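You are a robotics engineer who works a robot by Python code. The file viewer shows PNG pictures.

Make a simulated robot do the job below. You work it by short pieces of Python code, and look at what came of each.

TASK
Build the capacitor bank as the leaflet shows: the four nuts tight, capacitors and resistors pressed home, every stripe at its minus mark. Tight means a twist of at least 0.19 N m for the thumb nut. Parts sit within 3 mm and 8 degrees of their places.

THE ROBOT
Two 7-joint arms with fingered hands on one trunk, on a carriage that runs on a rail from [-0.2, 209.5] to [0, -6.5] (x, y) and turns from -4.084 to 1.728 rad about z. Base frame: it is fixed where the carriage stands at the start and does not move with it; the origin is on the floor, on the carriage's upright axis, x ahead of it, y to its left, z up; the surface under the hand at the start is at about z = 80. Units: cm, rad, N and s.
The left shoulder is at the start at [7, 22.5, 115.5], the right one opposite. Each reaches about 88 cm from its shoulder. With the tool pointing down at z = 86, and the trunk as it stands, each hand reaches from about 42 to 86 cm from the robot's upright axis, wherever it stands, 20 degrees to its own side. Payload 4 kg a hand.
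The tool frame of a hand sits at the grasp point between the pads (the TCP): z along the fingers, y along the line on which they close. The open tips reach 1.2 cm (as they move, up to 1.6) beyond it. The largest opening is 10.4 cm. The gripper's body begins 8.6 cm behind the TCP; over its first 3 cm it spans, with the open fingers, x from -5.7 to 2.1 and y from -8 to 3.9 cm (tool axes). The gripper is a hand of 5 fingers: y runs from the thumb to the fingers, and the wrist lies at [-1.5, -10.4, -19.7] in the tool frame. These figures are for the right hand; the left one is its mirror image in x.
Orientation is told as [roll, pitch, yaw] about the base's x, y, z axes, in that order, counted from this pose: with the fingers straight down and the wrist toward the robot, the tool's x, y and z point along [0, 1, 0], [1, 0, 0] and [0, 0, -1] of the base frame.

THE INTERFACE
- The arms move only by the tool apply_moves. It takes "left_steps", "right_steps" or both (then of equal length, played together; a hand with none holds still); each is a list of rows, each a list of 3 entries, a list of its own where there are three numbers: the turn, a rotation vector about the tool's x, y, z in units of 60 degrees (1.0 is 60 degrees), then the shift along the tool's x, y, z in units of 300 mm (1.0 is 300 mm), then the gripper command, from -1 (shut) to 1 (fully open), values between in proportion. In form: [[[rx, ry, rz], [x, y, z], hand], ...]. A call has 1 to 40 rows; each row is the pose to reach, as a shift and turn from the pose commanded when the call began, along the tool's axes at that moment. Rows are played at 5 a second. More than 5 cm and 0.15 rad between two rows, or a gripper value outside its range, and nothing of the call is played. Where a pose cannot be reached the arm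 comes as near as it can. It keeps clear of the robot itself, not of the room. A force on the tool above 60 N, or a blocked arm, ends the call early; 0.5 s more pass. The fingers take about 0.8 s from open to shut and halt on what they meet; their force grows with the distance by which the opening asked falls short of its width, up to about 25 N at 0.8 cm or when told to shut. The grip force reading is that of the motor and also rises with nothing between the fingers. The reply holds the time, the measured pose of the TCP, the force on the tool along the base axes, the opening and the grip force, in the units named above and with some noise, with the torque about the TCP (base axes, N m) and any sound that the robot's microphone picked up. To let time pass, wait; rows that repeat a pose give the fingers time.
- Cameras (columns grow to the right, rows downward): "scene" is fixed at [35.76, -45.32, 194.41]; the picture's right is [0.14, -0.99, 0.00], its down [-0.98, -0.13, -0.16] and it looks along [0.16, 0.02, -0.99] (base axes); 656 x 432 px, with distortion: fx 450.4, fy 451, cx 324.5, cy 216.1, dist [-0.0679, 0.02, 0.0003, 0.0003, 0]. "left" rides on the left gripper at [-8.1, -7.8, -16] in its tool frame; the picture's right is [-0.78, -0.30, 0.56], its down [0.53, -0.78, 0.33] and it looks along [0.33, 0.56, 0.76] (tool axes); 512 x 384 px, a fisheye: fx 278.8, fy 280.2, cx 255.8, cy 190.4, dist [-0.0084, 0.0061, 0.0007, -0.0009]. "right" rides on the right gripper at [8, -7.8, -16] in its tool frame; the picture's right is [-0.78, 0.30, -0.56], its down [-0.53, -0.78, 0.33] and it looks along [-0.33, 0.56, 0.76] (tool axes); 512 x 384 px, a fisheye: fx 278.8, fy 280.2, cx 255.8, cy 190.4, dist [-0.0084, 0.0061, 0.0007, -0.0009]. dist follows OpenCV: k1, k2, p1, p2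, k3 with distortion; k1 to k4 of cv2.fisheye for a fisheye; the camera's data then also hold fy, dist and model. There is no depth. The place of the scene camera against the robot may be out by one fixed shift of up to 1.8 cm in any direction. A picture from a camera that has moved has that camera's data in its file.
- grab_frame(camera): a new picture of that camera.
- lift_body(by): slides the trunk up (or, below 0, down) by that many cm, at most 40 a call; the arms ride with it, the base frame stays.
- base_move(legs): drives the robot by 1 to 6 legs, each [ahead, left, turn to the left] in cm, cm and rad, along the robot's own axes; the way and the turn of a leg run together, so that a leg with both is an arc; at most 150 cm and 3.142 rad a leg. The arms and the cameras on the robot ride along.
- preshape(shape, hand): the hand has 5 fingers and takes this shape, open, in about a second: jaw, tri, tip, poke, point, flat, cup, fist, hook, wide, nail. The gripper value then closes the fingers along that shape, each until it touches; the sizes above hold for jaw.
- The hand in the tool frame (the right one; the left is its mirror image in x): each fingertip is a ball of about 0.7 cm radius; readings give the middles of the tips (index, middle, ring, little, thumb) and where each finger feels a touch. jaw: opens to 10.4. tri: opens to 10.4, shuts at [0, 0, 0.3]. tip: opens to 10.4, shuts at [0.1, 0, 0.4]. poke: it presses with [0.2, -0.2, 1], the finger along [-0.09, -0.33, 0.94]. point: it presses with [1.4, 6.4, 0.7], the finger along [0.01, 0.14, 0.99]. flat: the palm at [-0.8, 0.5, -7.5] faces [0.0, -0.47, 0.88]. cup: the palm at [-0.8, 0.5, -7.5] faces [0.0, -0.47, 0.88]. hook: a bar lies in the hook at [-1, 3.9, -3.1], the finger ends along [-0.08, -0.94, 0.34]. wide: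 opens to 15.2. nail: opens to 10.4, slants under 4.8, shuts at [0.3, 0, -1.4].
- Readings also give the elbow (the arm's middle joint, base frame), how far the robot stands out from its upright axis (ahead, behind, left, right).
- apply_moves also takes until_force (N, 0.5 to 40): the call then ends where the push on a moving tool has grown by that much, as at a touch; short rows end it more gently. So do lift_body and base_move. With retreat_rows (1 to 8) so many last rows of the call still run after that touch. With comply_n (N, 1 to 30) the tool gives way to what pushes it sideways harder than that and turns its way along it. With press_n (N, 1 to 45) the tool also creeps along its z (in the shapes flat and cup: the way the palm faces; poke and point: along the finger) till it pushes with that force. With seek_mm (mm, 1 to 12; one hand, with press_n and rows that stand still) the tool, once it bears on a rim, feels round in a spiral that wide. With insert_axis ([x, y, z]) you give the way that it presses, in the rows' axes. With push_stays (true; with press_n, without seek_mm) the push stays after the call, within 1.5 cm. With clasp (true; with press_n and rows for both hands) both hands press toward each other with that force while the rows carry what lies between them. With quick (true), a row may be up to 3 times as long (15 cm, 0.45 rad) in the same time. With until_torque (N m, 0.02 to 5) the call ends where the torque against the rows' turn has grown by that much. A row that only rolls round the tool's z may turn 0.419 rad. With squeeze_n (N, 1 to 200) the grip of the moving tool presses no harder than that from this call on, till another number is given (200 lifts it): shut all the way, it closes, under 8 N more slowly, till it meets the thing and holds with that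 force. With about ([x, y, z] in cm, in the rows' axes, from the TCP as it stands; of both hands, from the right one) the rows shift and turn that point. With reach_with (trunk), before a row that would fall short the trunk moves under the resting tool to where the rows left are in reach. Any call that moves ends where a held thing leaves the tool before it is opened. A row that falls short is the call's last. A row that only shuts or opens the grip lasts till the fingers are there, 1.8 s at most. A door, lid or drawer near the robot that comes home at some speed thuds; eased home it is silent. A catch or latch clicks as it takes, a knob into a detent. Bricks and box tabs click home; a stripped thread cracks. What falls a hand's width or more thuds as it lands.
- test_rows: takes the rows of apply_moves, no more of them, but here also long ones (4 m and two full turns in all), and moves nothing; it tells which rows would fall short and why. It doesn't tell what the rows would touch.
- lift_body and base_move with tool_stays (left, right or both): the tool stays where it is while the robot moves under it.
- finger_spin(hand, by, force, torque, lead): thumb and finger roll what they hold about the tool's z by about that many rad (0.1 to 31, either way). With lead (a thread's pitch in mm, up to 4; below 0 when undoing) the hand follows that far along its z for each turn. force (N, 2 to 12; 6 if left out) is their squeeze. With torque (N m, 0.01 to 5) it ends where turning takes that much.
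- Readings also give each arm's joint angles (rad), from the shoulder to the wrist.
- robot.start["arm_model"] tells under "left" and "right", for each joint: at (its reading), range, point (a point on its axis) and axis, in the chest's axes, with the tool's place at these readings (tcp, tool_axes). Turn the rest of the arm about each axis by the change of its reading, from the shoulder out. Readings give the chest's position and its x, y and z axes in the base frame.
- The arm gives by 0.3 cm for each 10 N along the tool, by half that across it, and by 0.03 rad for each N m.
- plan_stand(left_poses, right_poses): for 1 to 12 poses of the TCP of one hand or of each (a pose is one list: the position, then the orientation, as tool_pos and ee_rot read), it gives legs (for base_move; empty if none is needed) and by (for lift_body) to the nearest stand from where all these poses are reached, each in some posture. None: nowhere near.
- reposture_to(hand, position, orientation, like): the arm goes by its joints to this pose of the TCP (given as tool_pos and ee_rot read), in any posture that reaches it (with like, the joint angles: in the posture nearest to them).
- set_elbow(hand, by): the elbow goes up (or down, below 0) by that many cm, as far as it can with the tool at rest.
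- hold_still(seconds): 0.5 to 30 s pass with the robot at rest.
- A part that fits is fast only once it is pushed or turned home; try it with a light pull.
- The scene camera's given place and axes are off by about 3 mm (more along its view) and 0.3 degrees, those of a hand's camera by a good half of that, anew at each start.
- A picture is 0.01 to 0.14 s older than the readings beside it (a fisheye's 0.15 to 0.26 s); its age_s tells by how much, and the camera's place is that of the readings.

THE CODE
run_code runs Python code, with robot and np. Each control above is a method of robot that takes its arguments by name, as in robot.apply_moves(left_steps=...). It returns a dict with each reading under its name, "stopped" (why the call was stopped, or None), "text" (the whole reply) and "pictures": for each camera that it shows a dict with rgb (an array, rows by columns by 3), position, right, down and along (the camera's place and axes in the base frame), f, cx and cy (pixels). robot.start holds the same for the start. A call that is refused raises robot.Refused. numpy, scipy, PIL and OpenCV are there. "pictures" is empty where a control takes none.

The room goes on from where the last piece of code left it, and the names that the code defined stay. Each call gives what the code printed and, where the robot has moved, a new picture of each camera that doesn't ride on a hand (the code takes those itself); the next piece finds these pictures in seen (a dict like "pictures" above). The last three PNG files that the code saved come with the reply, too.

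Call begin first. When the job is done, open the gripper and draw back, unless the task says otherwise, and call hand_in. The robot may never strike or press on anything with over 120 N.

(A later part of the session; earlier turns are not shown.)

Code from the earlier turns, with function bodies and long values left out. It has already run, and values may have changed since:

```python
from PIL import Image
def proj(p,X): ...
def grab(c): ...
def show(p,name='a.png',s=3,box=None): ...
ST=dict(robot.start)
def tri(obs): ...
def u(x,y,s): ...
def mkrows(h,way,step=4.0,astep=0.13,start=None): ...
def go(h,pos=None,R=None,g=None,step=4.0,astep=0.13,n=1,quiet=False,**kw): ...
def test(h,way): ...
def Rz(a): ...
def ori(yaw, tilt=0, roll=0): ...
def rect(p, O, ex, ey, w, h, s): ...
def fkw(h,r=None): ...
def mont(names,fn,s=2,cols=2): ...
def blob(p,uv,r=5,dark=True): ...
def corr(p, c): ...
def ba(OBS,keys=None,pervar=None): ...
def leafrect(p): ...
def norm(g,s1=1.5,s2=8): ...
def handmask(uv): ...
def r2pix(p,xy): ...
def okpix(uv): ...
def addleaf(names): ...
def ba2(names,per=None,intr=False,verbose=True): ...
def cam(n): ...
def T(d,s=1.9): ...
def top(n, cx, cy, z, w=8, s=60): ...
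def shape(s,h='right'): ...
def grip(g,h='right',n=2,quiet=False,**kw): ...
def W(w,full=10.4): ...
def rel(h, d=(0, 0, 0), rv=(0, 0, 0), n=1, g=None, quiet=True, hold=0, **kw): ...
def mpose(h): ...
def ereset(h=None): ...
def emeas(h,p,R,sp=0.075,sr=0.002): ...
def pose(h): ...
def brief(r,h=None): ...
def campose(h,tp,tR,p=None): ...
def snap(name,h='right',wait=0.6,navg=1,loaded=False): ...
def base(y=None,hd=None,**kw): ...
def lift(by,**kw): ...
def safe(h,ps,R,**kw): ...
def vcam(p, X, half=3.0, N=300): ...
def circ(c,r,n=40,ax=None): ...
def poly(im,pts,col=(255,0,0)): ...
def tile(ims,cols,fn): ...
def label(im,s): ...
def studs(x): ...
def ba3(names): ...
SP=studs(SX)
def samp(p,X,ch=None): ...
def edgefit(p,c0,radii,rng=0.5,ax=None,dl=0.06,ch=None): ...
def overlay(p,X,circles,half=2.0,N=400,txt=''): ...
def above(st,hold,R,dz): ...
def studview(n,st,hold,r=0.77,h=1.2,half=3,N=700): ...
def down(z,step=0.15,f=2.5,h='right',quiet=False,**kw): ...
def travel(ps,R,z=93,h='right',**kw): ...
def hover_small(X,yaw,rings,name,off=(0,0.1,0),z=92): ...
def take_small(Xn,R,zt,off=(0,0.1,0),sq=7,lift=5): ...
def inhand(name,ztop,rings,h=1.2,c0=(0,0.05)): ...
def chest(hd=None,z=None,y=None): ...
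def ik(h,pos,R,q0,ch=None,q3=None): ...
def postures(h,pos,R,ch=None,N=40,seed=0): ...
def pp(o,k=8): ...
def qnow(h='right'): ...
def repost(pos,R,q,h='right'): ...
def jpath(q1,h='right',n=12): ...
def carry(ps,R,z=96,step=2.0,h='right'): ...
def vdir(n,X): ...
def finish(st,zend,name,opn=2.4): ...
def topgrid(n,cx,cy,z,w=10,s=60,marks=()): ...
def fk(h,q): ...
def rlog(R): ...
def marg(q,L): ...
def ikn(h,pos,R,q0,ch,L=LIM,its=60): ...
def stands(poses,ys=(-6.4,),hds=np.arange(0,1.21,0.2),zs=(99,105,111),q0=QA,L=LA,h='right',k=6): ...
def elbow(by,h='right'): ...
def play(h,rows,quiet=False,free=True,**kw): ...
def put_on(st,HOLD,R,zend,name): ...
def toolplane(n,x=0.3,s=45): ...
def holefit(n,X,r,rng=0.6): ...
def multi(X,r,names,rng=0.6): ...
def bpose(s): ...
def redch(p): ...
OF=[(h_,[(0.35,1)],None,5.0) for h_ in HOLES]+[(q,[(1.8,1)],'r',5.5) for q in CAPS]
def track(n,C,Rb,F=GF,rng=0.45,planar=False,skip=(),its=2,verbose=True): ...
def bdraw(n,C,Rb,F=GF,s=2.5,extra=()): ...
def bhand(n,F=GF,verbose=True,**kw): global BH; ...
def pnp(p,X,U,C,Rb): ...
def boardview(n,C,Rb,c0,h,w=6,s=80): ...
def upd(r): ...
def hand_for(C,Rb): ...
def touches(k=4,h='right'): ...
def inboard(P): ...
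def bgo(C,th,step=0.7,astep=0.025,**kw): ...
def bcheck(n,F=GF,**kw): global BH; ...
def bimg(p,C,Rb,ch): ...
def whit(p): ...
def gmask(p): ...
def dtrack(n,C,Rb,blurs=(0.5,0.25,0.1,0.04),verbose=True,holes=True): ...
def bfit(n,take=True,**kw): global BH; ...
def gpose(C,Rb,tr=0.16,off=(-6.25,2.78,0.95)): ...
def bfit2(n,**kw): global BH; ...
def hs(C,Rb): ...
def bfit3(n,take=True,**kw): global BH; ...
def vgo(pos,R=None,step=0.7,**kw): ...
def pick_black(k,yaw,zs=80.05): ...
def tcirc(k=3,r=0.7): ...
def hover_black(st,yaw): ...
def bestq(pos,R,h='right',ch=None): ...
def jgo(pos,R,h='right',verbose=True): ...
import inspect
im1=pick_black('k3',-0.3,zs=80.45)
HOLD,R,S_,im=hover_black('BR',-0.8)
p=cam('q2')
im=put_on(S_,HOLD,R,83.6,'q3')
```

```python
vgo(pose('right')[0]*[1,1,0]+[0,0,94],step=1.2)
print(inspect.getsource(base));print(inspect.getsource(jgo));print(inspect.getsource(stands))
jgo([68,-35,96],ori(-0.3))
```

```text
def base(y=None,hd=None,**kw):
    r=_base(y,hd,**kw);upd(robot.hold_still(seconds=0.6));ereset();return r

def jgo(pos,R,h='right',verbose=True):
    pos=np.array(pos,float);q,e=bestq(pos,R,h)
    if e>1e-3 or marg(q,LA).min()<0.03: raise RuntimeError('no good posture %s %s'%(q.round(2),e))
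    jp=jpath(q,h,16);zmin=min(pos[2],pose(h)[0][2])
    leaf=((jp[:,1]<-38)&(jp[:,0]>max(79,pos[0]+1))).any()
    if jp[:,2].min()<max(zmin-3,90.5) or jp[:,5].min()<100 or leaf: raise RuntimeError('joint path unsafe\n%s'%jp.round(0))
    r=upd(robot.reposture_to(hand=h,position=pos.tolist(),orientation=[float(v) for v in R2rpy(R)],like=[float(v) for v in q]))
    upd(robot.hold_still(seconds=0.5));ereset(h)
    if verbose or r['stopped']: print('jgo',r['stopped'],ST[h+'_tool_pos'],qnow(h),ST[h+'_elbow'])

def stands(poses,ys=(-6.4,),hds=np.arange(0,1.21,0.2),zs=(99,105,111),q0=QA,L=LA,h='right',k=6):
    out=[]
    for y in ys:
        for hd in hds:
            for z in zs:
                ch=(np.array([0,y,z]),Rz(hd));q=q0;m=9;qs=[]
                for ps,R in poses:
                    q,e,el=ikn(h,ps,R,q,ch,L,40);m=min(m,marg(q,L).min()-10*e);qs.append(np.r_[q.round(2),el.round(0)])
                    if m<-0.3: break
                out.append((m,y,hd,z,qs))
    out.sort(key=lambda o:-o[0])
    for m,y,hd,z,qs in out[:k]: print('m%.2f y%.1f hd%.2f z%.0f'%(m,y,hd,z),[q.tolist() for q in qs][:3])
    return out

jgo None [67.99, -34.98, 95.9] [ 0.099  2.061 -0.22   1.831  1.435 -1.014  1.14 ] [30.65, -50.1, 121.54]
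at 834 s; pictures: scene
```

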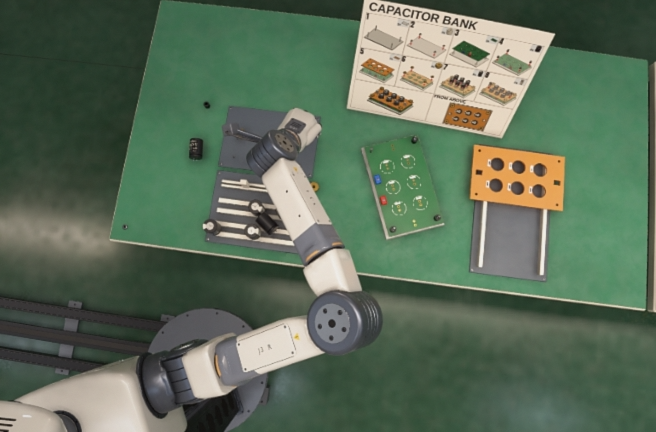

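```python
stands([([78.97,-8.03,81.5],ori(0.0)),([78.97,-8.03,94],ori(0.0))],ys=(-6.4,2,10),zs=(105.4,))
base(y=10,hd=0.6);print(ST['right_tool_pos'],ST['left_tool_pos'])
im1=pick_black('k1',0.0)
tile([im1],1,'a.png')
```

```text
m0.46 y-6.4 hd0.80 z105 [[-0.61, 2.1, 0.04, 1.63, 1.25, -0.7, 1.44, 50.0, -29.0, 118.0], [-0.32, 2.11, 0.07, 1.6, 1.48, -0.94, 1.14, 47.0, -32.0, 121.0]]
m0.45 y-6.4 hd1.00 z105 [[-0.04, 2.05, -0.62, 1.72, 1.21, -0.63, 1.47, 50.0, -27.0, 120.0], [0.29, 2.09, -0.57, 1.7, 1.46, -0.93, 1.11, 46.0, -31.0, 121.0]]
m0.45 y2.0 hd0.80 z105 [[-0.3, 2.05, -0.33, 1.65, 1.28, -0.57, 1.32, 47.0, -25.0, 119.0], [0.01, 2.08, -0.3, 1.63, 1.54, -0.85, 0.97, 44.0, -28.0, 122.0]]
m0.45 y2.0 hd1.00 z105 [[0.36, 2.06, -1.03, 1.71, 1.24, -0.55, 1.26, 47.0, -24.0, 119.0], [0.66, 2.12, -0.9, 1.69, 1.48, -0.91, 0.9, 43.0, -28.0, 119.0]]
m0.44 y10.0 hd0.80 z105 [[-0.04, 2.04, -0.66, 1.62, 1.4, -0.45, 1.09, 45.0, -21.0, 120.0], [0.29, 2.08, -0.61, 1.59, 1.62, -0.79, 0.76, 41.0, -24.0, 121.0]]
m0.40 y10.0 hd1.00 z105 [[0.63, 2.1, -1.32, 1.64, 1.4, -0.47, 0.96, 43.0, -20.0, 118.0], [0.95, 2.16, -1.13, 1.62, 1.52, -0.93, 0.66, 40.0, -24.0, 116.0]]
t=836.3 | l [16.74, 65.12, 108.18] [-0.002, 0.001, 0.893] F[0.9, 0.8, -0.6] T[0.01, -0.02, 0.0] w10.38 g0.1 | r [70.89, -9.98, 96.04] [-0.001, 0.005, -0.175] F[-0.1, -0.8, 0.1] T[0.03, 0.01, -0.02] w2.23 g0.0  
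[0.26, 9.73, 0.599] [0.05, 10.0, 105.97]
[70.91, -10.03, 96.01] [16.77, 65.08, 108.13]
jgo None [79.05, -8.02, 93.98] [-0.346  2.063  0.082  1.506  1.599 -0.826  0.812] [41.26, -25.21, 120.49]
k1 [79.26 -7.88 81.6 ] 7.8
w 0.3 f 4.0 [[0.97, 0.76, 0.47], [-0.77, 1.19, 0.48], [-2.41, -0.71, -6.02], [-3.58, -0.82, -6.55], [0.06, -1.04, 0.39]] [-0.1, 0.0, 1.0] {'right_touch': [[0.43, 0.48, 0.4], [-0.6, 0.73, 0.48], None, None, [-0.07, -0.61, 0.34]]}
at 851 s; pictures: scene, a.png
```

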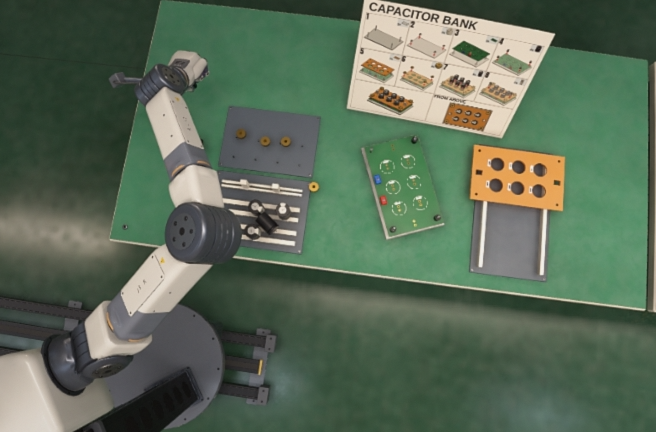

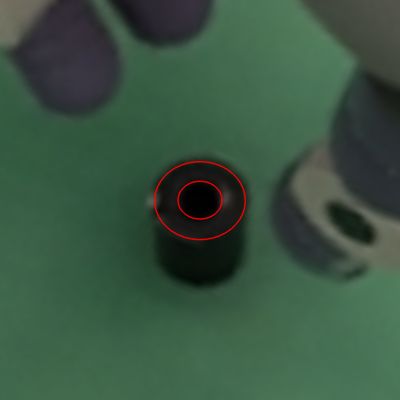

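```python
jgo([68,-20,96],ori(-0.2))
base(y=-6.5,hd=0.5);print(ST['right_tool_pos'],ST['left_tool_pos'])
HOLD,R,S_,im=hover_black('TL',-0.6)
print(HOLD,S_);tile([im],1,'a.png')
```

```text
jgo None [67.96, -19.94, 96.0] [ 0.567  2.115 -0.705  1.855  1.482 -0.937  0.925] [28.89, -33.57, 120.38]
t=856.7 | l [22.02, 47.08, 108.09] [0.0, 0.001, 0.799] F[0.0, -0.1, -0.4] T[0.02, -0.01, 0.03] w10.38 g0.2 | r [64.9, -42.5, 96.09] [0.0, -0.001, -0.293] F[-0.2, 0.2, -0.2] T[-0.05, 0.01, -0.01] w0.15 g5.8  {'right_touch': [[0.36, 0.5, 0.44], [-0.62, 0.79, 0.5], None, None, [-0.1, -0.63, 0.39]]}
[-0.06, -6.01, 0.505] [0.1, -6.25, 105.85]
[64.91, -42.54, 96.06] [22.04, 47.04, 108.11]
jgo None [71.56, -52.94, 93.01] [ 0.187  2.04  -0.59   1.438  1.55  -0.859  0.983] [31.07, -50.28, 120.46]
in hand [-0.09  0.02 -0.1 ] 6.9 [[0.37, 0.44, 0.34], [-0.66, 0.76, 0.54], None, None, [-0.04, -0.64, 0.35]]
touch centre [-0.24  0.14]
q2 C [ 63.95 -62.35  82.15] rpy [-0.0021 -0.0025 -1.1898] n 11 inl 11 med err 0.16 []
stud by board [-0.06 -0.11 -0.  ]
[-0.1837919   0.09329171  1.45      ] [ 71.55390132 -53.02576732  85.24002056]
at 863 s; pictures: scene, a.png
```

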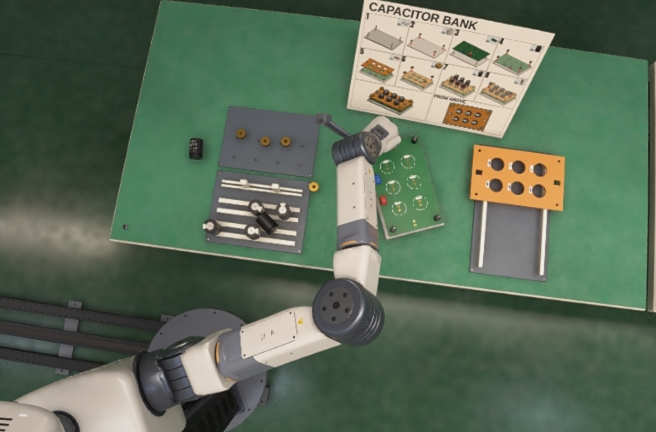

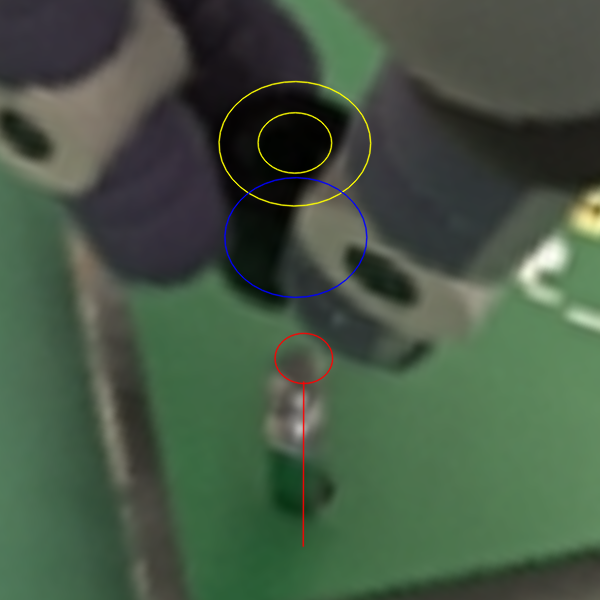

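```python
S_=SP['TL']*0.7+S_*0.3
im=put_on(S_,HOLD,R,83.6,'q3')
tile([im],1,'a.png');print(pose('right')[0])
```

```text
t=872.2 STOP: stopped in row 9 (right hand): the force on the tool changed by as much as was asked; the commanded pose now lies on the row's line, as far along as the tool got | r [71.53, -52.79, 83.83] [0.007, 0.0, -0.598] F[0.6, -0.2, 0.7] T[-0.01, -0.02, 0.01] w0.29 g5.7  {'right_touch': [[0.41, 0.39, 0.41], [-0.67, 0.82, 0.46], None, None, [-0.1, -0.61, 0.27]]}
release at [71.53, -52.79, 83.83]
[ 71.65085859 -52.77371078  88.20319111]
at 876 s; pictures: scene, a.png
```

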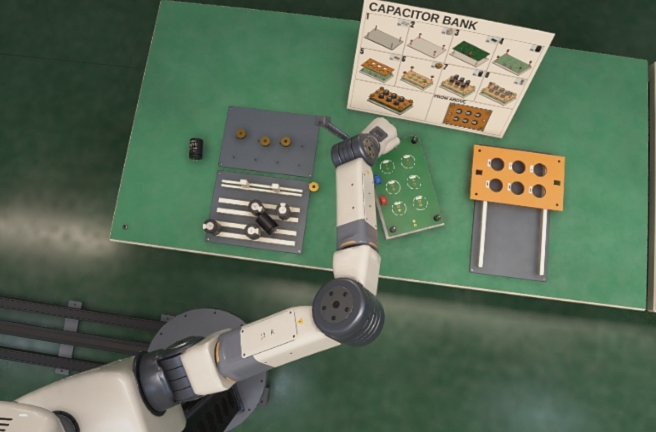

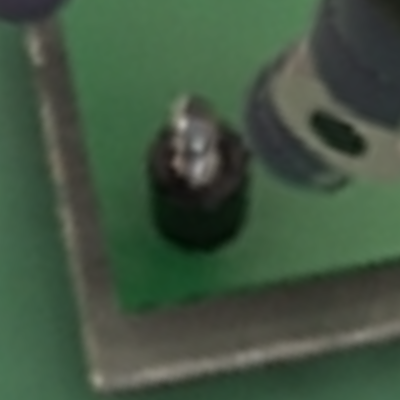

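```python
vgo(pose('right')[0]*[1,1,0]+[0,0,95],step=1.2)
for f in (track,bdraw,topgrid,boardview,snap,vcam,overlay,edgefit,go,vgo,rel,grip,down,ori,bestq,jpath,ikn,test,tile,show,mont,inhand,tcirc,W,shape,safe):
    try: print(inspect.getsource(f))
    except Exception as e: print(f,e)
print(OF)
```

```text
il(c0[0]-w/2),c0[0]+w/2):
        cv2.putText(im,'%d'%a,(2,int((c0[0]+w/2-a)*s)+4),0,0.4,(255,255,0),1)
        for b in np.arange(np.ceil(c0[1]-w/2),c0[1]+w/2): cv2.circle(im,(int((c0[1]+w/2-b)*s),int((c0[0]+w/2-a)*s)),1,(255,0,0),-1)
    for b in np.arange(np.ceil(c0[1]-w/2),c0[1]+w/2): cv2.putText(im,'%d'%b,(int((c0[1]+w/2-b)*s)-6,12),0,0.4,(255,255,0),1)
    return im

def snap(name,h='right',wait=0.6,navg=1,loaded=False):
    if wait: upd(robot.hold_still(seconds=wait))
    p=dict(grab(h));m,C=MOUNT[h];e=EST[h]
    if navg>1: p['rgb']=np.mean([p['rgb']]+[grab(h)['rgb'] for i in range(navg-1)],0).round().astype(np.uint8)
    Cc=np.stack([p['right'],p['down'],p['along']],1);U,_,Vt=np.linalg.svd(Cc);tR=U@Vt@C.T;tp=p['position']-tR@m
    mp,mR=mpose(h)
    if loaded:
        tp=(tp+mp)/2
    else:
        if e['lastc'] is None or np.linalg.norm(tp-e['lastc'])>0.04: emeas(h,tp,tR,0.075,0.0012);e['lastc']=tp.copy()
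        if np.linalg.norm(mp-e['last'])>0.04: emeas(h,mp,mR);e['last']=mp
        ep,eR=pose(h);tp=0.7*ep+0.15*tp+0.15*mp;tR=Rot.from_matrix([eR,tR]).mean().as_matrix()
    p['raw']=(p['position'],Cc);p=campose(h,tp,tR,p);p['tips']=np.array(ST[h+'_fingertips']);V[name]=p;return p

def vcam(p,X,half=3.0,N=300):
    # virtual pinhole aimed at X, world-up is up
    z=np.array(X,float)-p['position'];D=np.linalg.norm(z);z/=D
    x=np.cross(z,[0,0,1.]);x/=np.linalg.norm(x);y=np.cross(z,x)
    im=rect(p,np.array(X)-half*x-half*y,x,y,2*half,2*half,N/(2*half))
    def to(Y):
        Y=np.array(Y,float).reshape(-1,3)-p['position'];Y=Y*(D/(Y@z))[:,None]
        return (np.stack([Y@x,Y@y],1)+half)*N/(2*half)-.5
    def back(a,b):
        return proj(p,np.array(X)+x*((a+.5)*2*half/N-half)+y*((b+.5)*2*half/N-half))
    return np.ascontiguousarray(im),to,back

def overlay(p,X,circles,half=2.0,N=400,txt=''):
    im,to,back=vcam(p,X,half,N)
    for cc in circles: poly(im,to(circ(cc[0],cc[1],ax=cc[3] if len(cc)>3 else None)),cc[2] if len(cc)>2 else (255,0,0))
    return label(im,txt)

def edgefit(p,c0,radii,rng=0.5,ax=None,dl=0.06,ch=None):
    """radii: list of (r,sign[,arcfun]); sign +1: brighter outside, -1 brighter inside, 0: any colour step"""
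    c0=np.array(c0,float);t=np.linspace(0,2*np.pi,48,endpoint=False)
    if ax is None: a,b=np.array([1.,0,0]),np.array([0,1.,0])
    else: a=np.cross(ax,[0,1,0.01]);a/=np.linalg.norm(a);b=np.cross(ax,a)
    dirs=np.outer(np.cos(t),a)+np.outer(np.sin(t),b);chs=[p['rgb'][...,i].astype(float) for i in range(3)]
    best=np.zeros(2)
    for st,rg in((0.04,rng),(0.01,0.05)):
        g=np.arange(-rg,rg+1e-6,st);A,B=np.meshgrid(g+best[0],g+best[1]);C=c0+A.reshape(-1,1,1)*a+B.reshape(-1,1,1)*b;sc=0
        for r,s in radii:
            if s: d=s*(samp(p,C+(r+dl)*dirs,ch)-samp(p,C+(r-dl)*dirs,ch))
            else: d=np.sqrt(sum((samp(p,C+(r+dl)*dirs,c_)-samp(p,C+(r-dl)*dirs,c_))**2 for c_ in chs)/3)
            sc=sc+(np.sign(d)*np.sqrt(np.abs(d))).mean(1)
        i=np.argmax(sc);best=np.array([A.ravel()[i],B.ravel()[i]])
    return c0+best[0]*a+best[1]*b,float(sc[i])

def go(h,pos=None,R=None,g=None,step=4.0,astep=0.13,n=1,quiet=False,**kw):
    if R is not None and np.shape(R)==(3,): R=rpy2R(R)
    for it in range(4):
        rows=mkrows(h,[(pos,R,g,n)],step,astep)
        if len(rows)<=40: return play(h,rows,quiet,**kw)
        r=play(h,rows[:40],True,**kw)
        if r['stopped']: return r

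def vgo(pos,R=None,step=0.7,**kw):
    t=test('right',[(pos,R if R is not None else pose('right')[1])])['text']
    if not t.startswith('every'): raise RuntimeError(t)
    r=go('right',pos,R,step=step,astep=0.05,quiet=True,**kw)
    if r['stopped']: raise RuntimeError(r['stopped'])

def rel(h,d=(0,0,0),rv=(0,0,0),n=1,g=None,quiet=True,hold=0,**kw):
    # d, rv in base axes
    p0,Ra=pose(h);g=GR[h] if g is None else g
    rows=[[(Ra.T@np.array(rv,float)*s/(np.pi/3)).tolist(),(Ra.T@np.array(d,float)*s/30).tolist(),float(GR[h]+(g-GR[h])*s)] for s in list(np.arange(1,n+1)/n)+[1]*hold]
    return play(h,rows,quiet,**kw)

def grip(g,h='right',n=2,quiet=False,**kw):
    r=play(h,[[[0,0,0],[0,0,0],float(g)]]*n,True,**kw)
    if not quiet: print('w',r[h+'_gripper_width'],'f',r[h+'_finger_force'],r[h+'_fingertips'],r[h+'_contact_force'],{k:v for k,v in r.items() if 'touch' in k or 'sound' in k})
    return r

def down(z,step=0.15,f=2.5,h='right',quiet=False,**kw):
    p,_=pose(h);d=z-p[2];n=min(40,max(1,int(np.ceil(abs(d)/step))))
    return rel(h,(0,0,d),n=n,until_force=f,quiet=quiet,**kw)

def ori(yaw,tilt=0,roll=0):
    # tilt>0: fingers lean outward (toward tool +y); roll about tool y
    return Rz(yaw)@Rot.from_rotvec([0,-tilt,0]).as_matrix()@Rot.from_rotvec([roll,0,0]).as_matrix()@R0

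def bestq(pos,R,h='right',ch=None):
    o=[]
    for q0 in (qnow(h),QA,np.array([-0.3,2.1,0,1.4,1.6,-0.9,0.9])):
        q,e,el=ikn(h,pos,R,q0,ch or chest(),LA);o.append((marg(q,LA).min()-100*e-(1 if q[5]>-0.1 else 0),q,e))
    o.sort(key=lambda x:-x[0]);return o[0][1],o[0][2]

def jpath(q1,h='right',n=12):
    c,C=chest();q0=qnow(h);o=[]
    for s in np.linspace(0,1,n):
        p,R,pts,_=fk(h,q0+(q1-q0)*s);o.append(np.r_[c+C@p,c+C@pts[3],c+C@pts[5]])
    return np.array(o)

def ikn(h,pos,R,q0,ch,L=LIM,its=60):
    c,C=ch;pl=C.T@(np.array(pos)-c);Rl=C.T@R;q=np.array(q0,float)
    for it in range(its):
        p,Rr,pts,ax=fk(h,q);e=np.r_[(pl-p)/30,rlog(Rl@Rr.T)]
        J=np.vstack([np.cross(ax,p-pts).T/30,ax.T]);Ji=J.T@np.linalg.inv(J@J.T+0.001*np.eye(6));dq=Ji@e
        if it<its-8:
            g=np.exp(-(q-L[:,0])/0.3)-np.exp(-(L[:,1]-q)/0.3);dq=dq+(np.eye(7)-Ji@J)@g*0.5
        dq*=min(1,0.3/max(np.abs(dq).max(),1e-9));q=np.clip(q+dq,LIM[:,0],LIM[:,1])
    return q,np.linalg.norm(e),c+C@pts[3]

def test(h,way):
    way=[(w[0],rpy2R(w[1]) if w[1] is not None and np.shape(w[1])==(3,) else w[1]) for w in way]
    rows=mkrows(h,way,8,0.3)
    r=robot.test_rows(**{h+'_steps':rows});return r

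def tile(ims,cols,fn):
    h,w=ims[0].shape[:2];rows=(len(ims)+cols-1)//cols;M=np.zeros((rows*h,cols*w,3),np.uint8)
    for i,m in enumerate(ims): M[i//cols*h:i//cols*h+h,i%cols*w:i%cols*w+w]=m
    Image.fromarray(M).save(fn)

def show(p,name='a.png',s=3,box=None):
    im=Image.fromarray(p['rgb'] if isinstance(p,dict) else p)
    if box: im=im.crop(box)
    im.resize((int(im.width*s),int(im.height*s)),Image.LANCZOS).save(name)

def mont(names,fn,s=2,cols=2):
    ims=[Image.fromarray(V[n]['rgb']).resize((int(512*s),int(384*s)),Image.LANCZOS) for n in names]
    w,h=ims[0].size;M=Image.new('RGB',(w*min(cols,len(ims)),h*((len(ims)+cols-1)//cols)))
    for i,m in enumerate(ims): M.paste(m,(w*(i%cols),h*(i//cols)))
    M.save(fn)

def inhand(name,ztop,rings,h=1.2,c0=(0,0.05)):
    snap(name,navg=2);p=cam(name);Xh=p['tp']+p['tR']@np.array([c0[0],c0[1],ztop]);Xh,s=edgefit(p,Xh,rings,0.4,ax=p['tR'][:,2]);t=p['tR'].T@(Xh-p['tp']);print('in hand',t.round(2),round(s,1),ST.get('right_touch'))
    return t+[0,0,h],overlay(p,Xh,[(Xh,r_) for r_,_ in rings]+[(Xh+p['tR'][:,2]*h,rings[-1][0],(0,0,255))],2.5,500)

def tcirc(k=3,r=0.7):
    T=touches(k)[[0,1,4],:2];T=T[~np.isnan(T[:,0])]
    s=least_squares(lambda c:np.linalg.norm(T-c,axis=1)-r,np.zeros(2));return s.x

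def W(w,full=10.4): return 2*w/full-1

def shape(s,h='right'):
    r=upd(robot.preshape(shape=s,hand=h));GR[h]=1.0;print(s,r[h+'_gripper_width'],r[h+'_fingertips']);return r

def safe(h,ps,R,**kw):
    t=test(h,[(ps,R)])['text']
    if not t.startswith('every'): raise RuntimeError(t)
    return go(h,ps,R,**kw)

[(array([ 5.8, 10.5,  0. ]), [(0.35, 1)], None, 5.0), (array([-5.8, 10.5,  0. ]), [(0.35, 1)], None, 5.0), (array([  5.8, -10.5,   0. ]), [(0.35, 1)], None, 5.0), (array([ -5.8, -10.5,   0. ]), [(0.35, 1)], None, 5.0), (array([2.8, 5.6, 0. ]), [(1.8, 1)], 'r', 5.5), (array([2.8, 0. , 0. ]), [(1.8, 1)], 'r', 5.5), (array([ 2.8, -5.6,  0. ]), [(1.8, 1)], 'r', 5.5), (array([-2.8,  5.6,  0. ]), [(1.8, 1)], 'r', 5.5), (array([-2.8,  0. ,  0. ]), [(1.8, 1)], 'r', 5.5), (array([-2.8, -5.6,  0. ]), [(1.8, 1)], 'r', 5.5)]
at 878 s; pictures: scene
```

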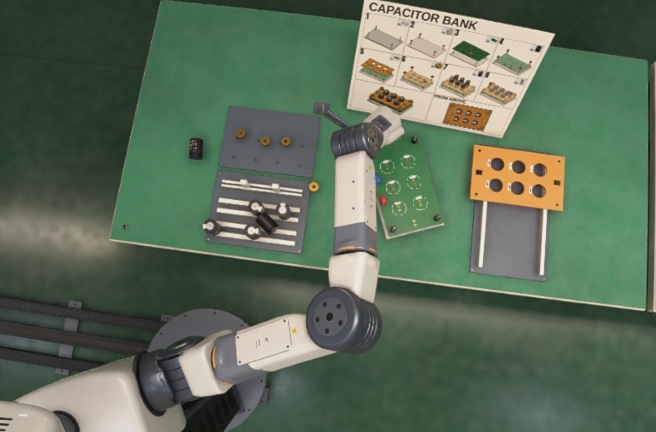

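```python
mont(['leaf1','leaf2','leaf3'],'a.png',s=1.9,cols=2)
p=seen['scene'];show(p,'b.png',s=5,box=(340,0,600,290))
```

```text
at 878 s; pictures: a.png, b.png
```

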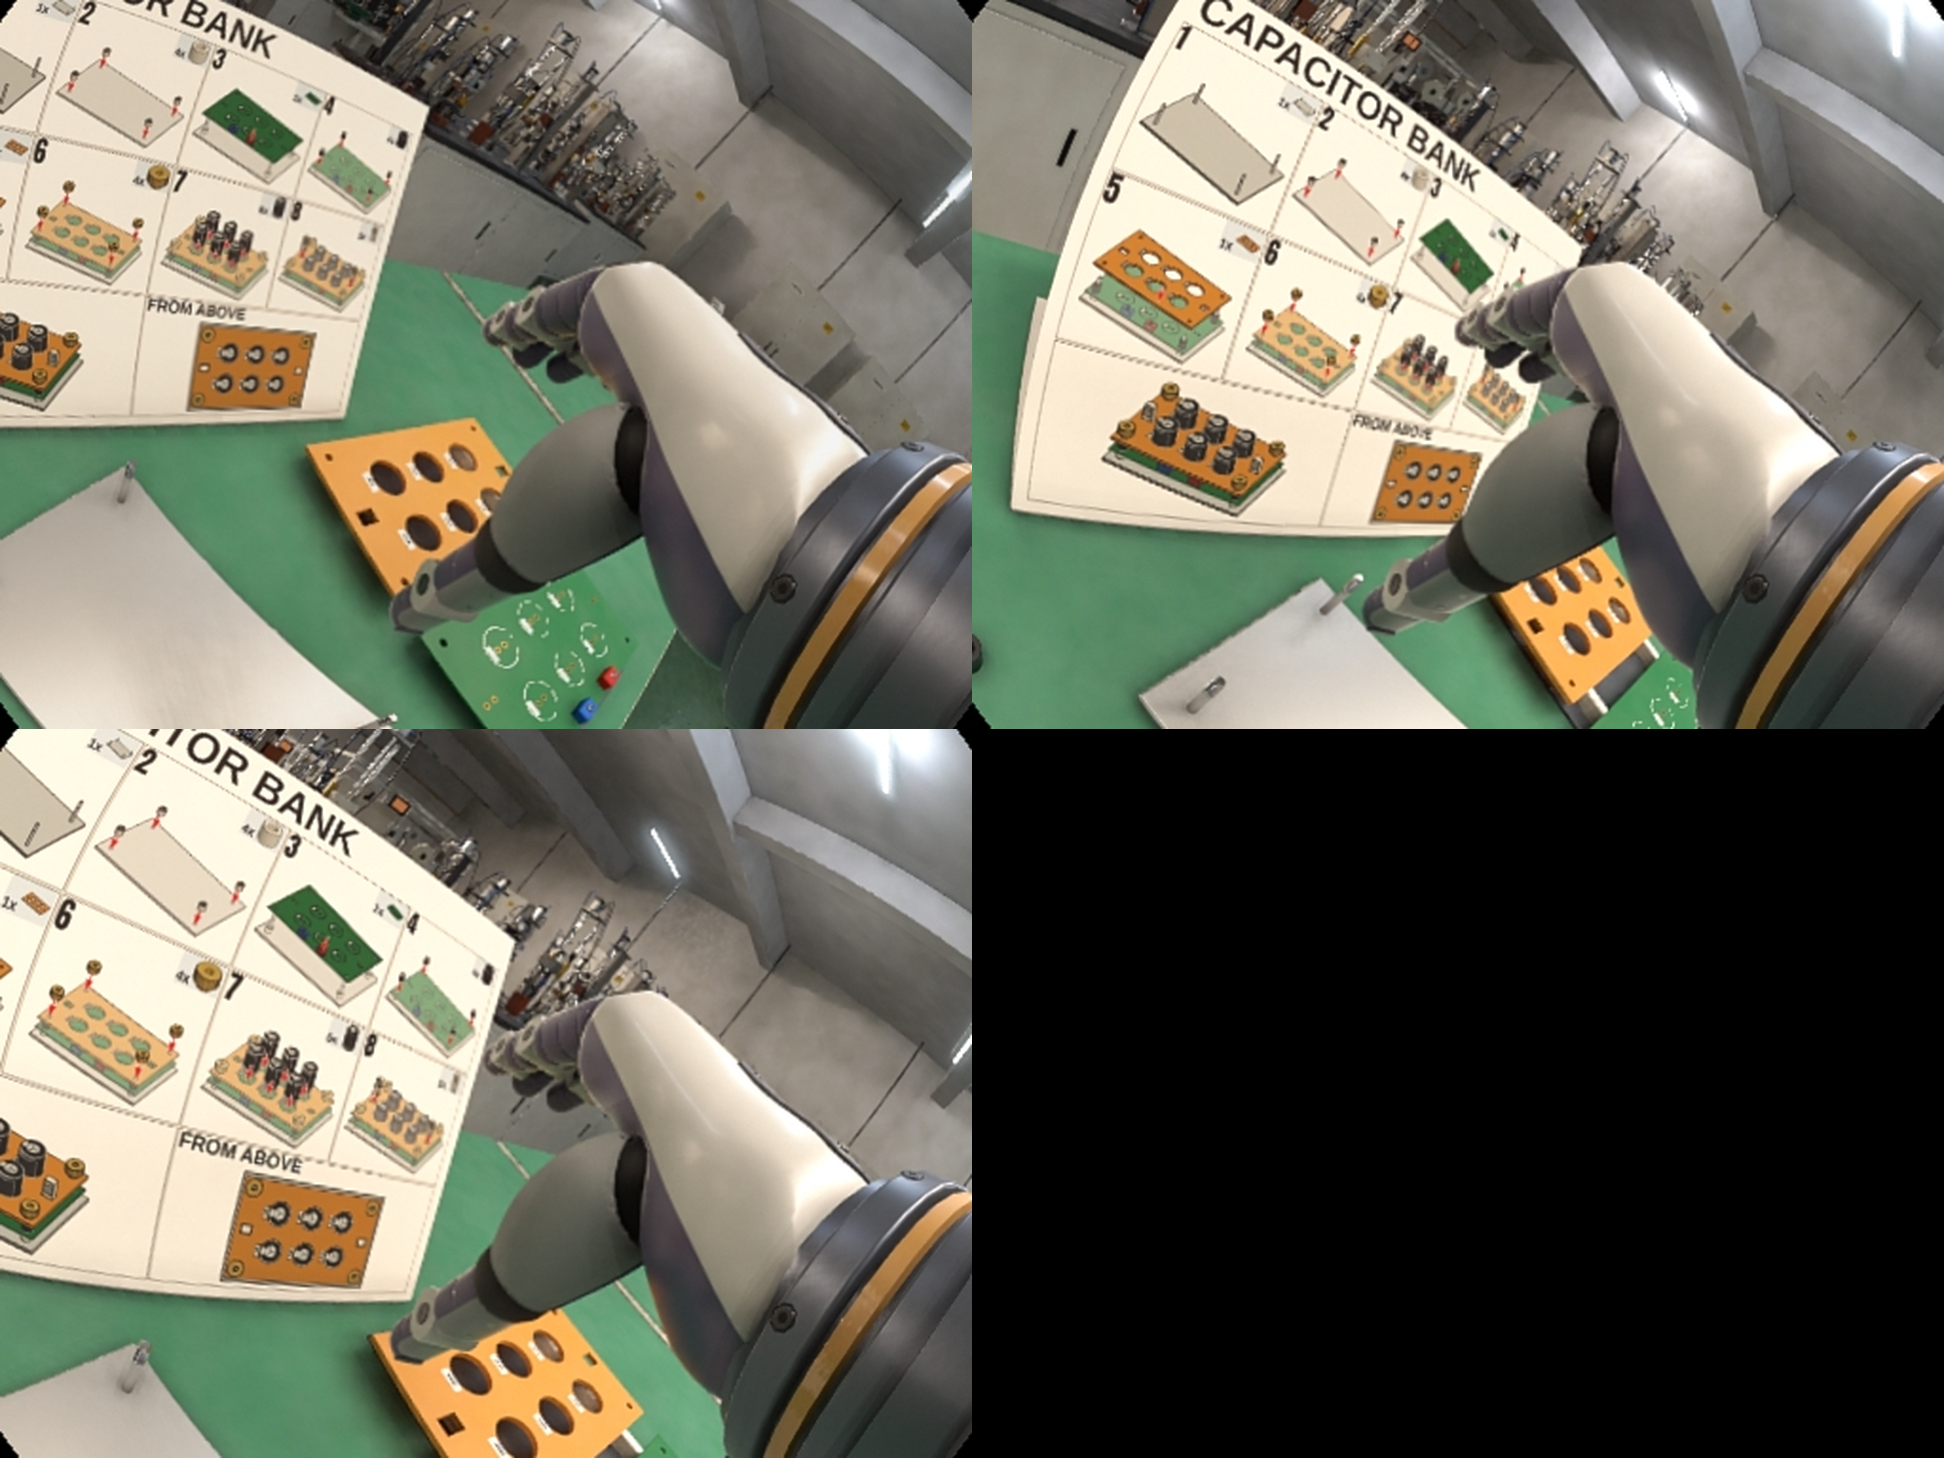

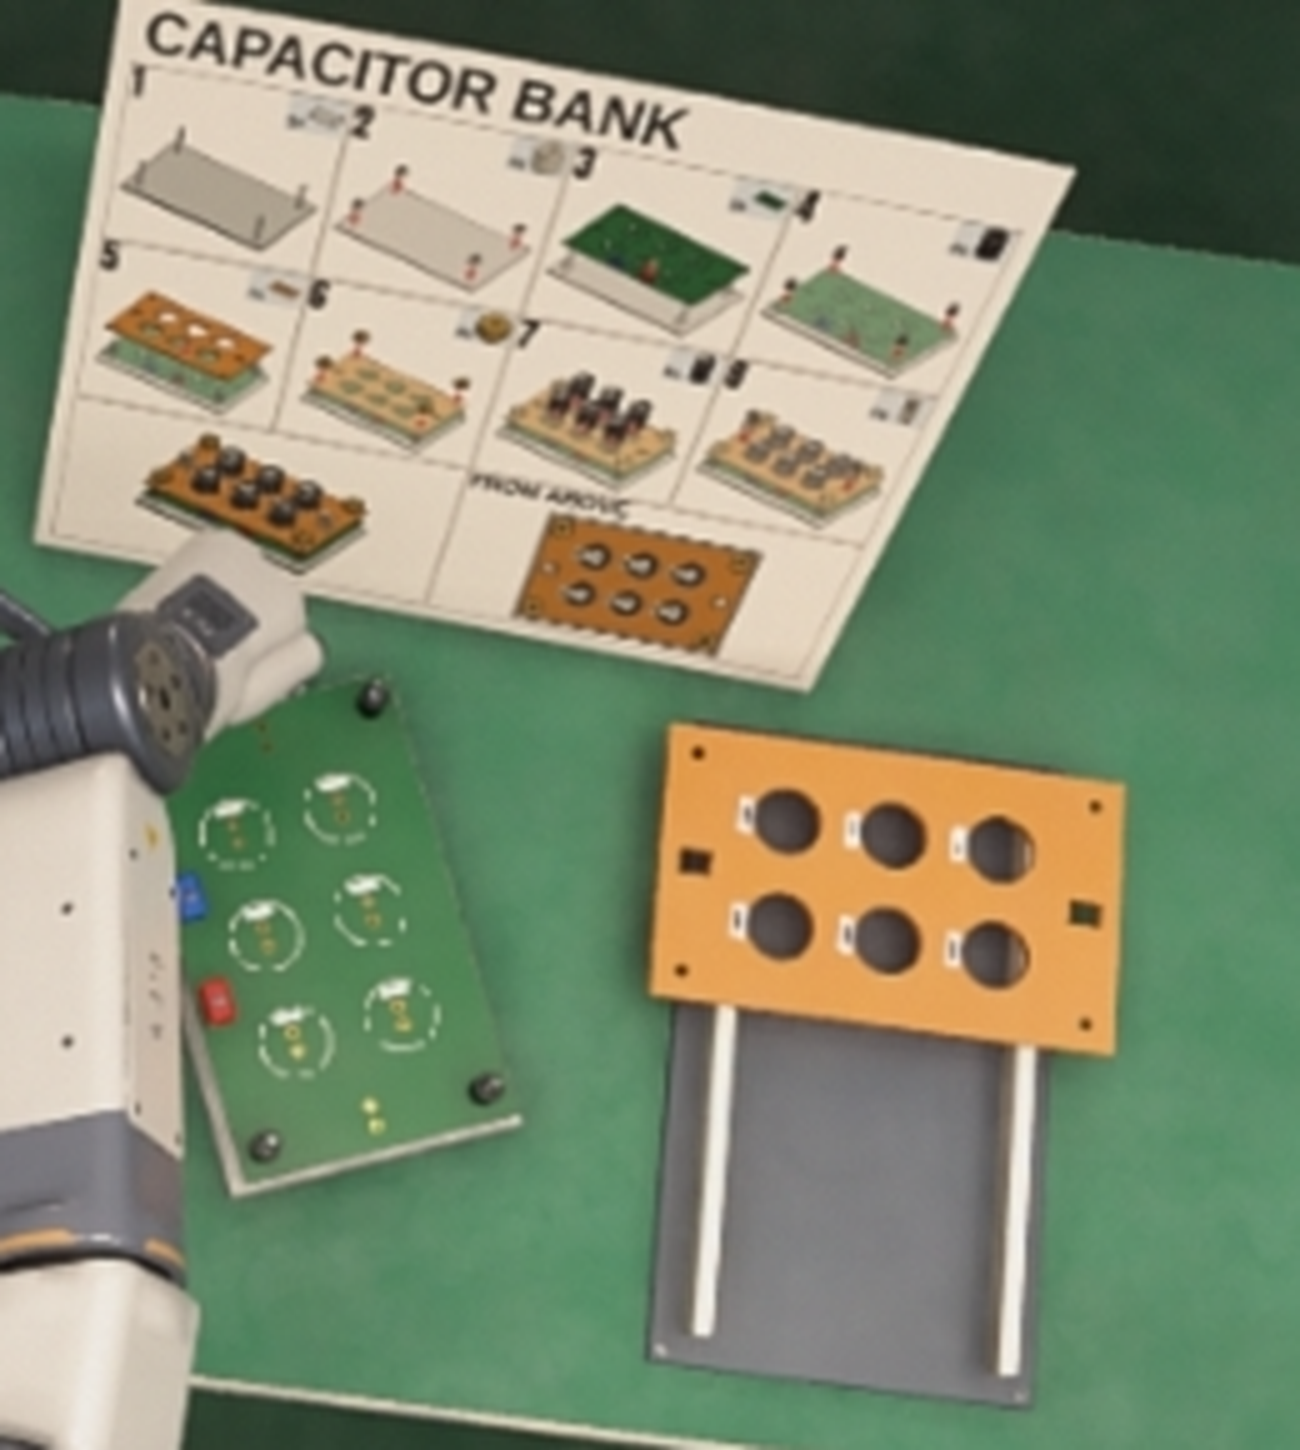

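```python
PT=np.array([1.44,6.35,0.03])
def ptpose(X,yaw,tilt,roll=0):
    R=ori(yaw,tilt,roll);return np.array(X,float)-R@PT,R
for tilt in (0.1,0.2,0.3):
  for yaw in (-0.9,-0.7):
    print('tilt',tilt,'yaw',yaw)
    stands([ptpose([66.85,-91.3,82.4],yaw,tilt),ptpose([66.85,-91.3,88],yaw,tilt),ptpose([49,-90,82.4],yaw,tilt)],hds=(0.2,0.4,0.5,0.6),zs=(99,102,105),k=2)
print('grip')
for x,y in ((52,-90),(52,-88),(55,-89)):
  for yaw in (0,-0.2):
    print(x,y,yaw);stands([([x,y,82.6],ori(yaw)),([x,y,89],ori(yaw)),([64,-62.3,84],ori(-1.19))],hds=(0.0,0.2,0.4,0.6),zs=(99,102,105),k=2)
```

```text
tilt 0.1 yaw -0.9
m-0.15 y-6.4 hd0.40 z102 [[1.12, 1.48, -0.99, 0.26, 1.37, -0.82, 0.1, 33.0, -54.0, 101.0], [1.66, 1.45, -1.14, 0.21, 1.04, -0.94, 0.04, 34.0, -53.0, 103.0], [1.23, 2.19, -1.64, 1.22, 1.55, -0.61, 0.49, 11.0, -58.0, 108.0]]
m-0.17 y-6.4 hd0.40 z105 [[1.08, 1.43, -1.12, 0.17, 1.57, -0.75, 0.04, 34.0, -53.0, 103.0], [1.38, 1.48, -1.14, 0.26, 1.27, -0.87, 0.09, 33.0, -54.0, 105.0], [1.07, 2.14, -1.74, 1.21, 1.7, -0.44, 0.51, 13.0, -57.0, 113.0]]
tilt 0.1 yaw -0.7
m-0.43 y-6.4 hd0.50 z105 [[2.79, 1.67, -2.49, 0.12, 1.53, -0.78, -0.4, 34.0, -52.0, 103.0]]
m-0.44 y-6.4 hd0.50 z102 [[2.26, 1.62, -2.21, 0.12, 1.78, -0.81, -0.39, 34.0, -52.0, 101.0]]
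tilt 0.2 yaw -0.9
m0.17 y-6.4 hd0.50 z99 [[0.95, 1.77, -1.44, 0.55, 1.85, -0.6, 0.27, 30.0, -54.0, 102.0], [0.73, 1.81, -1.14, 0.52, 1.84, -0.7, 0.22, 30.0, -54.0, 104.0], [1.01, 2.32, -1.76, 1.26, 1.79, -0.34, 0.47, 13.0, -55.0, 110.0]]
m0.15 y-6.4 hd0.60 z105 [[2.04, 1.84, -1.93, 0.36, 1.37, -0.65, 0.08, 32.0, -52.0, 101.0], [1.75, 1.85, -1.59, 0.43, 1.32, -0.75, 0.13, 31.0, -53.0, 104.0], [1.41, 2.41, -1.88, 1.16, 1.53, -0.43, 0.43, 12.0, -54.0, 108.0]]
tilt 0.2 yaw -0.7
m0.01 y-6.4 hd0.40 z99 [[0.76, 1.61, -0.97, 0.37, 1.94, -0.69, -0.22, 29.0, -55.0, 100.0], [0.02, 1.69, -0.31, 0.32, 2.07, -0.77, -0.24, 30.0, -55.0, 103.0], [1.28, 2.24, -1.65, 1.18, 1.86, -0.52, -0.0, 9.0, -57.0, 104.0]]
m0.01 y-6.4 hd0.50 z102 [[2.21, 1.66, -2.24, 0.17, 1.91, -0.71, -0.42, 33.0, -53.0, 100.0], [1.9, 1.62, -1.24, 0.16, 1.21, -0.85, -0.39, 33.0, -53.0, 103.0], [1.83, 2.36, -1.56, 1.1, 1.39, -0.81, -0.09, 10.0, -56.0, 96.0]]
tilt 0.3 yaw -0.9
m0.24 y-6.4 hd0.50 z99 [[0.91, 1.84, -1.55, 0.72, 1.74, -0.41, 0.51, 28.0, -55.0, 103.0], [0.84, 1.89, -1.33, 0.72, 1.71, -0.53, 0.44, 27.0, -55.0, 105.0], [0.82, 2.3, -1.86, 1.33, 1.24, -0.06, 1.2, 16.0, -54.0, 113.0]]
m0.21 y-6.4 hd0.60 z102 [[1.57, 1.92, -1.88, 0.62, 1.51, -0.48, 0.38, 29.0, -54.0, 101.0], [1.49, 1.95, -1.59, 0.65, 1.4, -0.62, 0.34, 28.0, -54.0, 103.0], [1.01, 2.35, -2.04, 1.25, 1.47, -0.04, 0.9, 16.0, -53.0, 113.0]]
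tilt 0.3 yaw -0.7
m0.18 y-6.4 hd0.50 z105 [[2.3, 1.84, -2.08, 0.44, 1.54, -0.56, -0.28, 29.0, -54.0, 99.0], [1.95, 1.83, -1.76, 0.52, 1.5, -0.64, -0.17, 27.0, -55.0, 102.0], [1.65, 2.38, -1.82, 1.15, 1.66, -0.43, -0.08, 8.0, -56.0, 103.0]]
m0.17 y-6.4 hd0.50 z102 [[1.93, 1.82, -1.93, 0.49, 1.71, -0.55, -0.21, 28.0, -55.0, 99.0], [1.68, 1.83, -1.58, 0.53, 1.6, -0.66, -0.15, 27.0, -55.0, 101.0], [1.57, 2.39, -1.76, 1.17, 1.69, -0.46, -0.06, 8.0, -56.0, 102.0]]
grip
52 -90 0
m-1.59 y-6.4 hd0.40 z99 [[1.63, 1.63, -0.72, 0.12, 1.25, -1.31, -1.19, 28.0, -56.0, 100.0]]
m-1.76 y-6.4 hd0.20 z102 [[1.48, 1.34, -0.41, 0.08, 1.09, -1.3, -1.19, 25.0, -58.0, 101.0]]
52 -90 -0.2
m-1.05 y-6.4 hd0.40 z99 [[1.3, 1.64, -0.86, 0.12, 1.67, -1.2, -1.0, 28.0, -56.0, 100.0]]
m-1.22 y-6.4 hd0.40 z102 [[1.9, 1.63, -1.48, 0.1, 1.7, -1.17, -1.04, 29.0, -55.0, 102.0]]
52 -88 0
m-1.08 y-6.4 hd0.40 z99 [[1.26, 1.64, -0.85, 0.12, 1.75, -1.3, -1.18, 28.0, -56.0, 101.0]]
m-1.27 y-6.4 hd0.20 z99 [[1.37, 1.37, -0.33, 0.24, 1.09, -1.37, -1.08, 27.0, -57.0, 102.0]]
52 -88 -0.2
m-0.54 y-6.4 hd0.40 z105 [[2.31, 1.65, -2.07, 0.12, 1.87, -1.14, -1.04, 28.0, -56.0, 104.0]]
m-0.55 y-6.4 hd0.40 z99 [[1.06, 1.64, -0.85, 0.12, 1.89, -1.21, -0.99, 28.0, -56.0, 101.0]]
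55 -89 0
m-1.66 y-6.4 hd0.40 z99 [[0.91, 1.62, -0.69, 0.12, 1.94, -1.24, -1.16, 29.0, -55.0, 100.0]]
m-1.70 y-6.4 hd0.40 z102 [[0.19, 1.6, -0.97, 0.09, 2.86, -1.18, -1.22, 30.0, -55.0, 101.0]]
55 -89 -0.2
m-1.14 y-6.4 hd0.40 z102 [[0.62, 1.61, -1.12, 0.12, 2.61, -1.09, -1.01, 30.0, -55.0, 102.0]]
m-1.15 y-6.4 hd0.40 z99 [[0.71, 1.61, -0.52, 0.12, 1.9, -1.16, -0.96, 29.0, -55.0, 100.0]]
at 878 s; pictures: none, as the robot has not moved
```

```python
import io,contextlib
def bm(poses,**kw):
    with contextlib.redirect_stdout(io.StringIO()): o=stands(poses,**kw)
    return o[0]
for yaw in (-0.5,-0.7,-0.9,-1.1):
  row=[]
  for x,y in ((50,-90),(53,-90),(56,-90),(53,-88),(56,-88)):
    o=bm([([x,y,82.6],ori(yaw)),([x,y,86],ori(yaw))],hds=(0.3,0.45,0.6),zs=(98,101,104));row.append('%d,%d m%.2f hd%.2f z%d q4 %.2f'%(x,y,o[0],o[2],o[3],o[4][-1][3]))
  print(yaw,row)
for yaw in (-1.19,-1.6,-1.975,-2.3):
    o=bm([([65,-62,84],ori(yaw)),([65,-62,89],ori(yaw))],hds=(0.0,0.3,0.45,0.6),zs=(98,101,104));print(yaw,o[:4],o[4][0])
```

```text
-0.5 ['50,-90 m-0.04 hd0.30 z98 q4 0.12', '53,-90 m-0.51 hd0.30 z101 q4 0.14', '56,-90 m-0.91 hd0.45 z98 q4 0.12', '53,-88 m0.06 hd0.30 z98 q4 0.22', '56,-88 m-0.41 hd0.45 z101 q4 0.12']
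-0.7 ['50,-90 m0.19 hd0.45 z104 q4 0.34', '53,-90 m-0.16 hd0.30 z104 q4 0.15', '56,-90 m-0.57 hd0.45 z101 q4 0.12', '53,-88 m0.21 hd0.45 z101 q4 0.44', '56,-88 m-0.09 hd0.45 z101 q4 0.14']
-0.9 ['50,-90 m0.27 hd0.45 z98 q4 0.46', '53,-90 m0.14 hd0.30 z98 q4 0.33', '56,-90 m-0.33 hd0.45 z98 q4 0.12', '53,-88 m0.34 hd0.60 z104 q4 0.39', '56,-88 m0.18 hd0.30 z98 q4 0.38']
-1.1 ['50,-90 m0.36 hd0.60 z104 q4 0.39', '53,-90 m0.19 hd0.30 z98 q4 0.42', '56,-90 m-0.14 hd0.30 z98 q4 0.13', '53,-88 m0.36 hd0.60 z101 q4 0.48', '56,-88 m0.22 hd0.30 z98 q4 0.44']
-1.19 (np.float64(0.4737195741424872), -6.4, 0.3, 104) [ -0.47   2.07  -0.15   1.37   1.47  -0.98   1.6   31.   -52.   118.  ]
-1.6 (np.float64(0.4645721071020406), -6.4, 0.45, 104) [ -0.33   2.07  -0.43   1.28   1.63  -1.15   1.86  35.   -48.   118.  ]
-1.975 (np.float64(0.4455828348142297), -6.4, 0.45, 104) [ -0.6    2.08  -0.23   1.07   1.81  -1.35   2.03  39.   -46.   116.  ]
-2.3 (np.float64(0.4221569964529938), -6.4, 0.6, 101) [ -0.44   2.03  -0.55   0.87   2.04  -1.51   2.09  42.   -42.   113.  ]
at 878 s; pictures: none, as the robot has not moved
```

```python
jgo([62,-70,101],ori(-0.9,0.1))
lift(100-chest()[0][2])
shape('point');print(chest()[0])
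ps,R=ptpose([62,-87,93],-0.9,0.28);jgo(ps,R)
snap('r1',navg=2)
CO,RO=track('r1',[69.65,-91.3,82.8],np.eye(3),OF,rng=0.8,planar=True)
Image.fromarray(bdraw('r1',CO,RO,OF)).save('a.png');print(ST['right_fingertips'])
```

```text
jgo None [62.03, -70.03, 101.05] [ 0.799  2.121 -0.958  1.318  1.407 -1.054  0.864] [21.79, -54.03, 118.06]
t=881.3 | l [21.92, 47.02, 102.19] [0.0, 0.001, 0.799] F[0.4, -0.1, 0.8] T[-0.01, 0.0, 0.0] w10.38 g0.0 | r [61.9, -69.99, 95.16] [-0.001, -0.102, -0.896] F[-0.6, -0.1, 0.5] T[0.0, -0.01, -0.04] w2.39 g0.2  
[0.0, -6.32, 100.16]
point 0.0 [[1.45, 6.58, -0.23], [-1.03, -0.72, -5.58], [-2.5, -1.13, -5.63], [-3.69, -1.12, -6.01], [1.97, 3.28, -2.63]]
[  0.02  -6.32 100.16]
jgo None [57.06, -83.09, 91.24] [ 1.127  2.136 -1.323  1.136  1.321 -0.738  0.668] [18.57, -55.81, 107.38]
r1 C [ 69.77 -91.32  82.8 ] rpy [-0.      0.      0.0049] n 9 inl 9 med err 0.09 [0, 1, 2]
[[1.45, 6.28, -0.01], [-0.97, -0.7, -5.69], [-2.54, -1.02, -6.26], [-3.75, -1.03, -6.68], [1.78, 3.14, -2.72]]
at 886 s; pictures: scene, a.png
```

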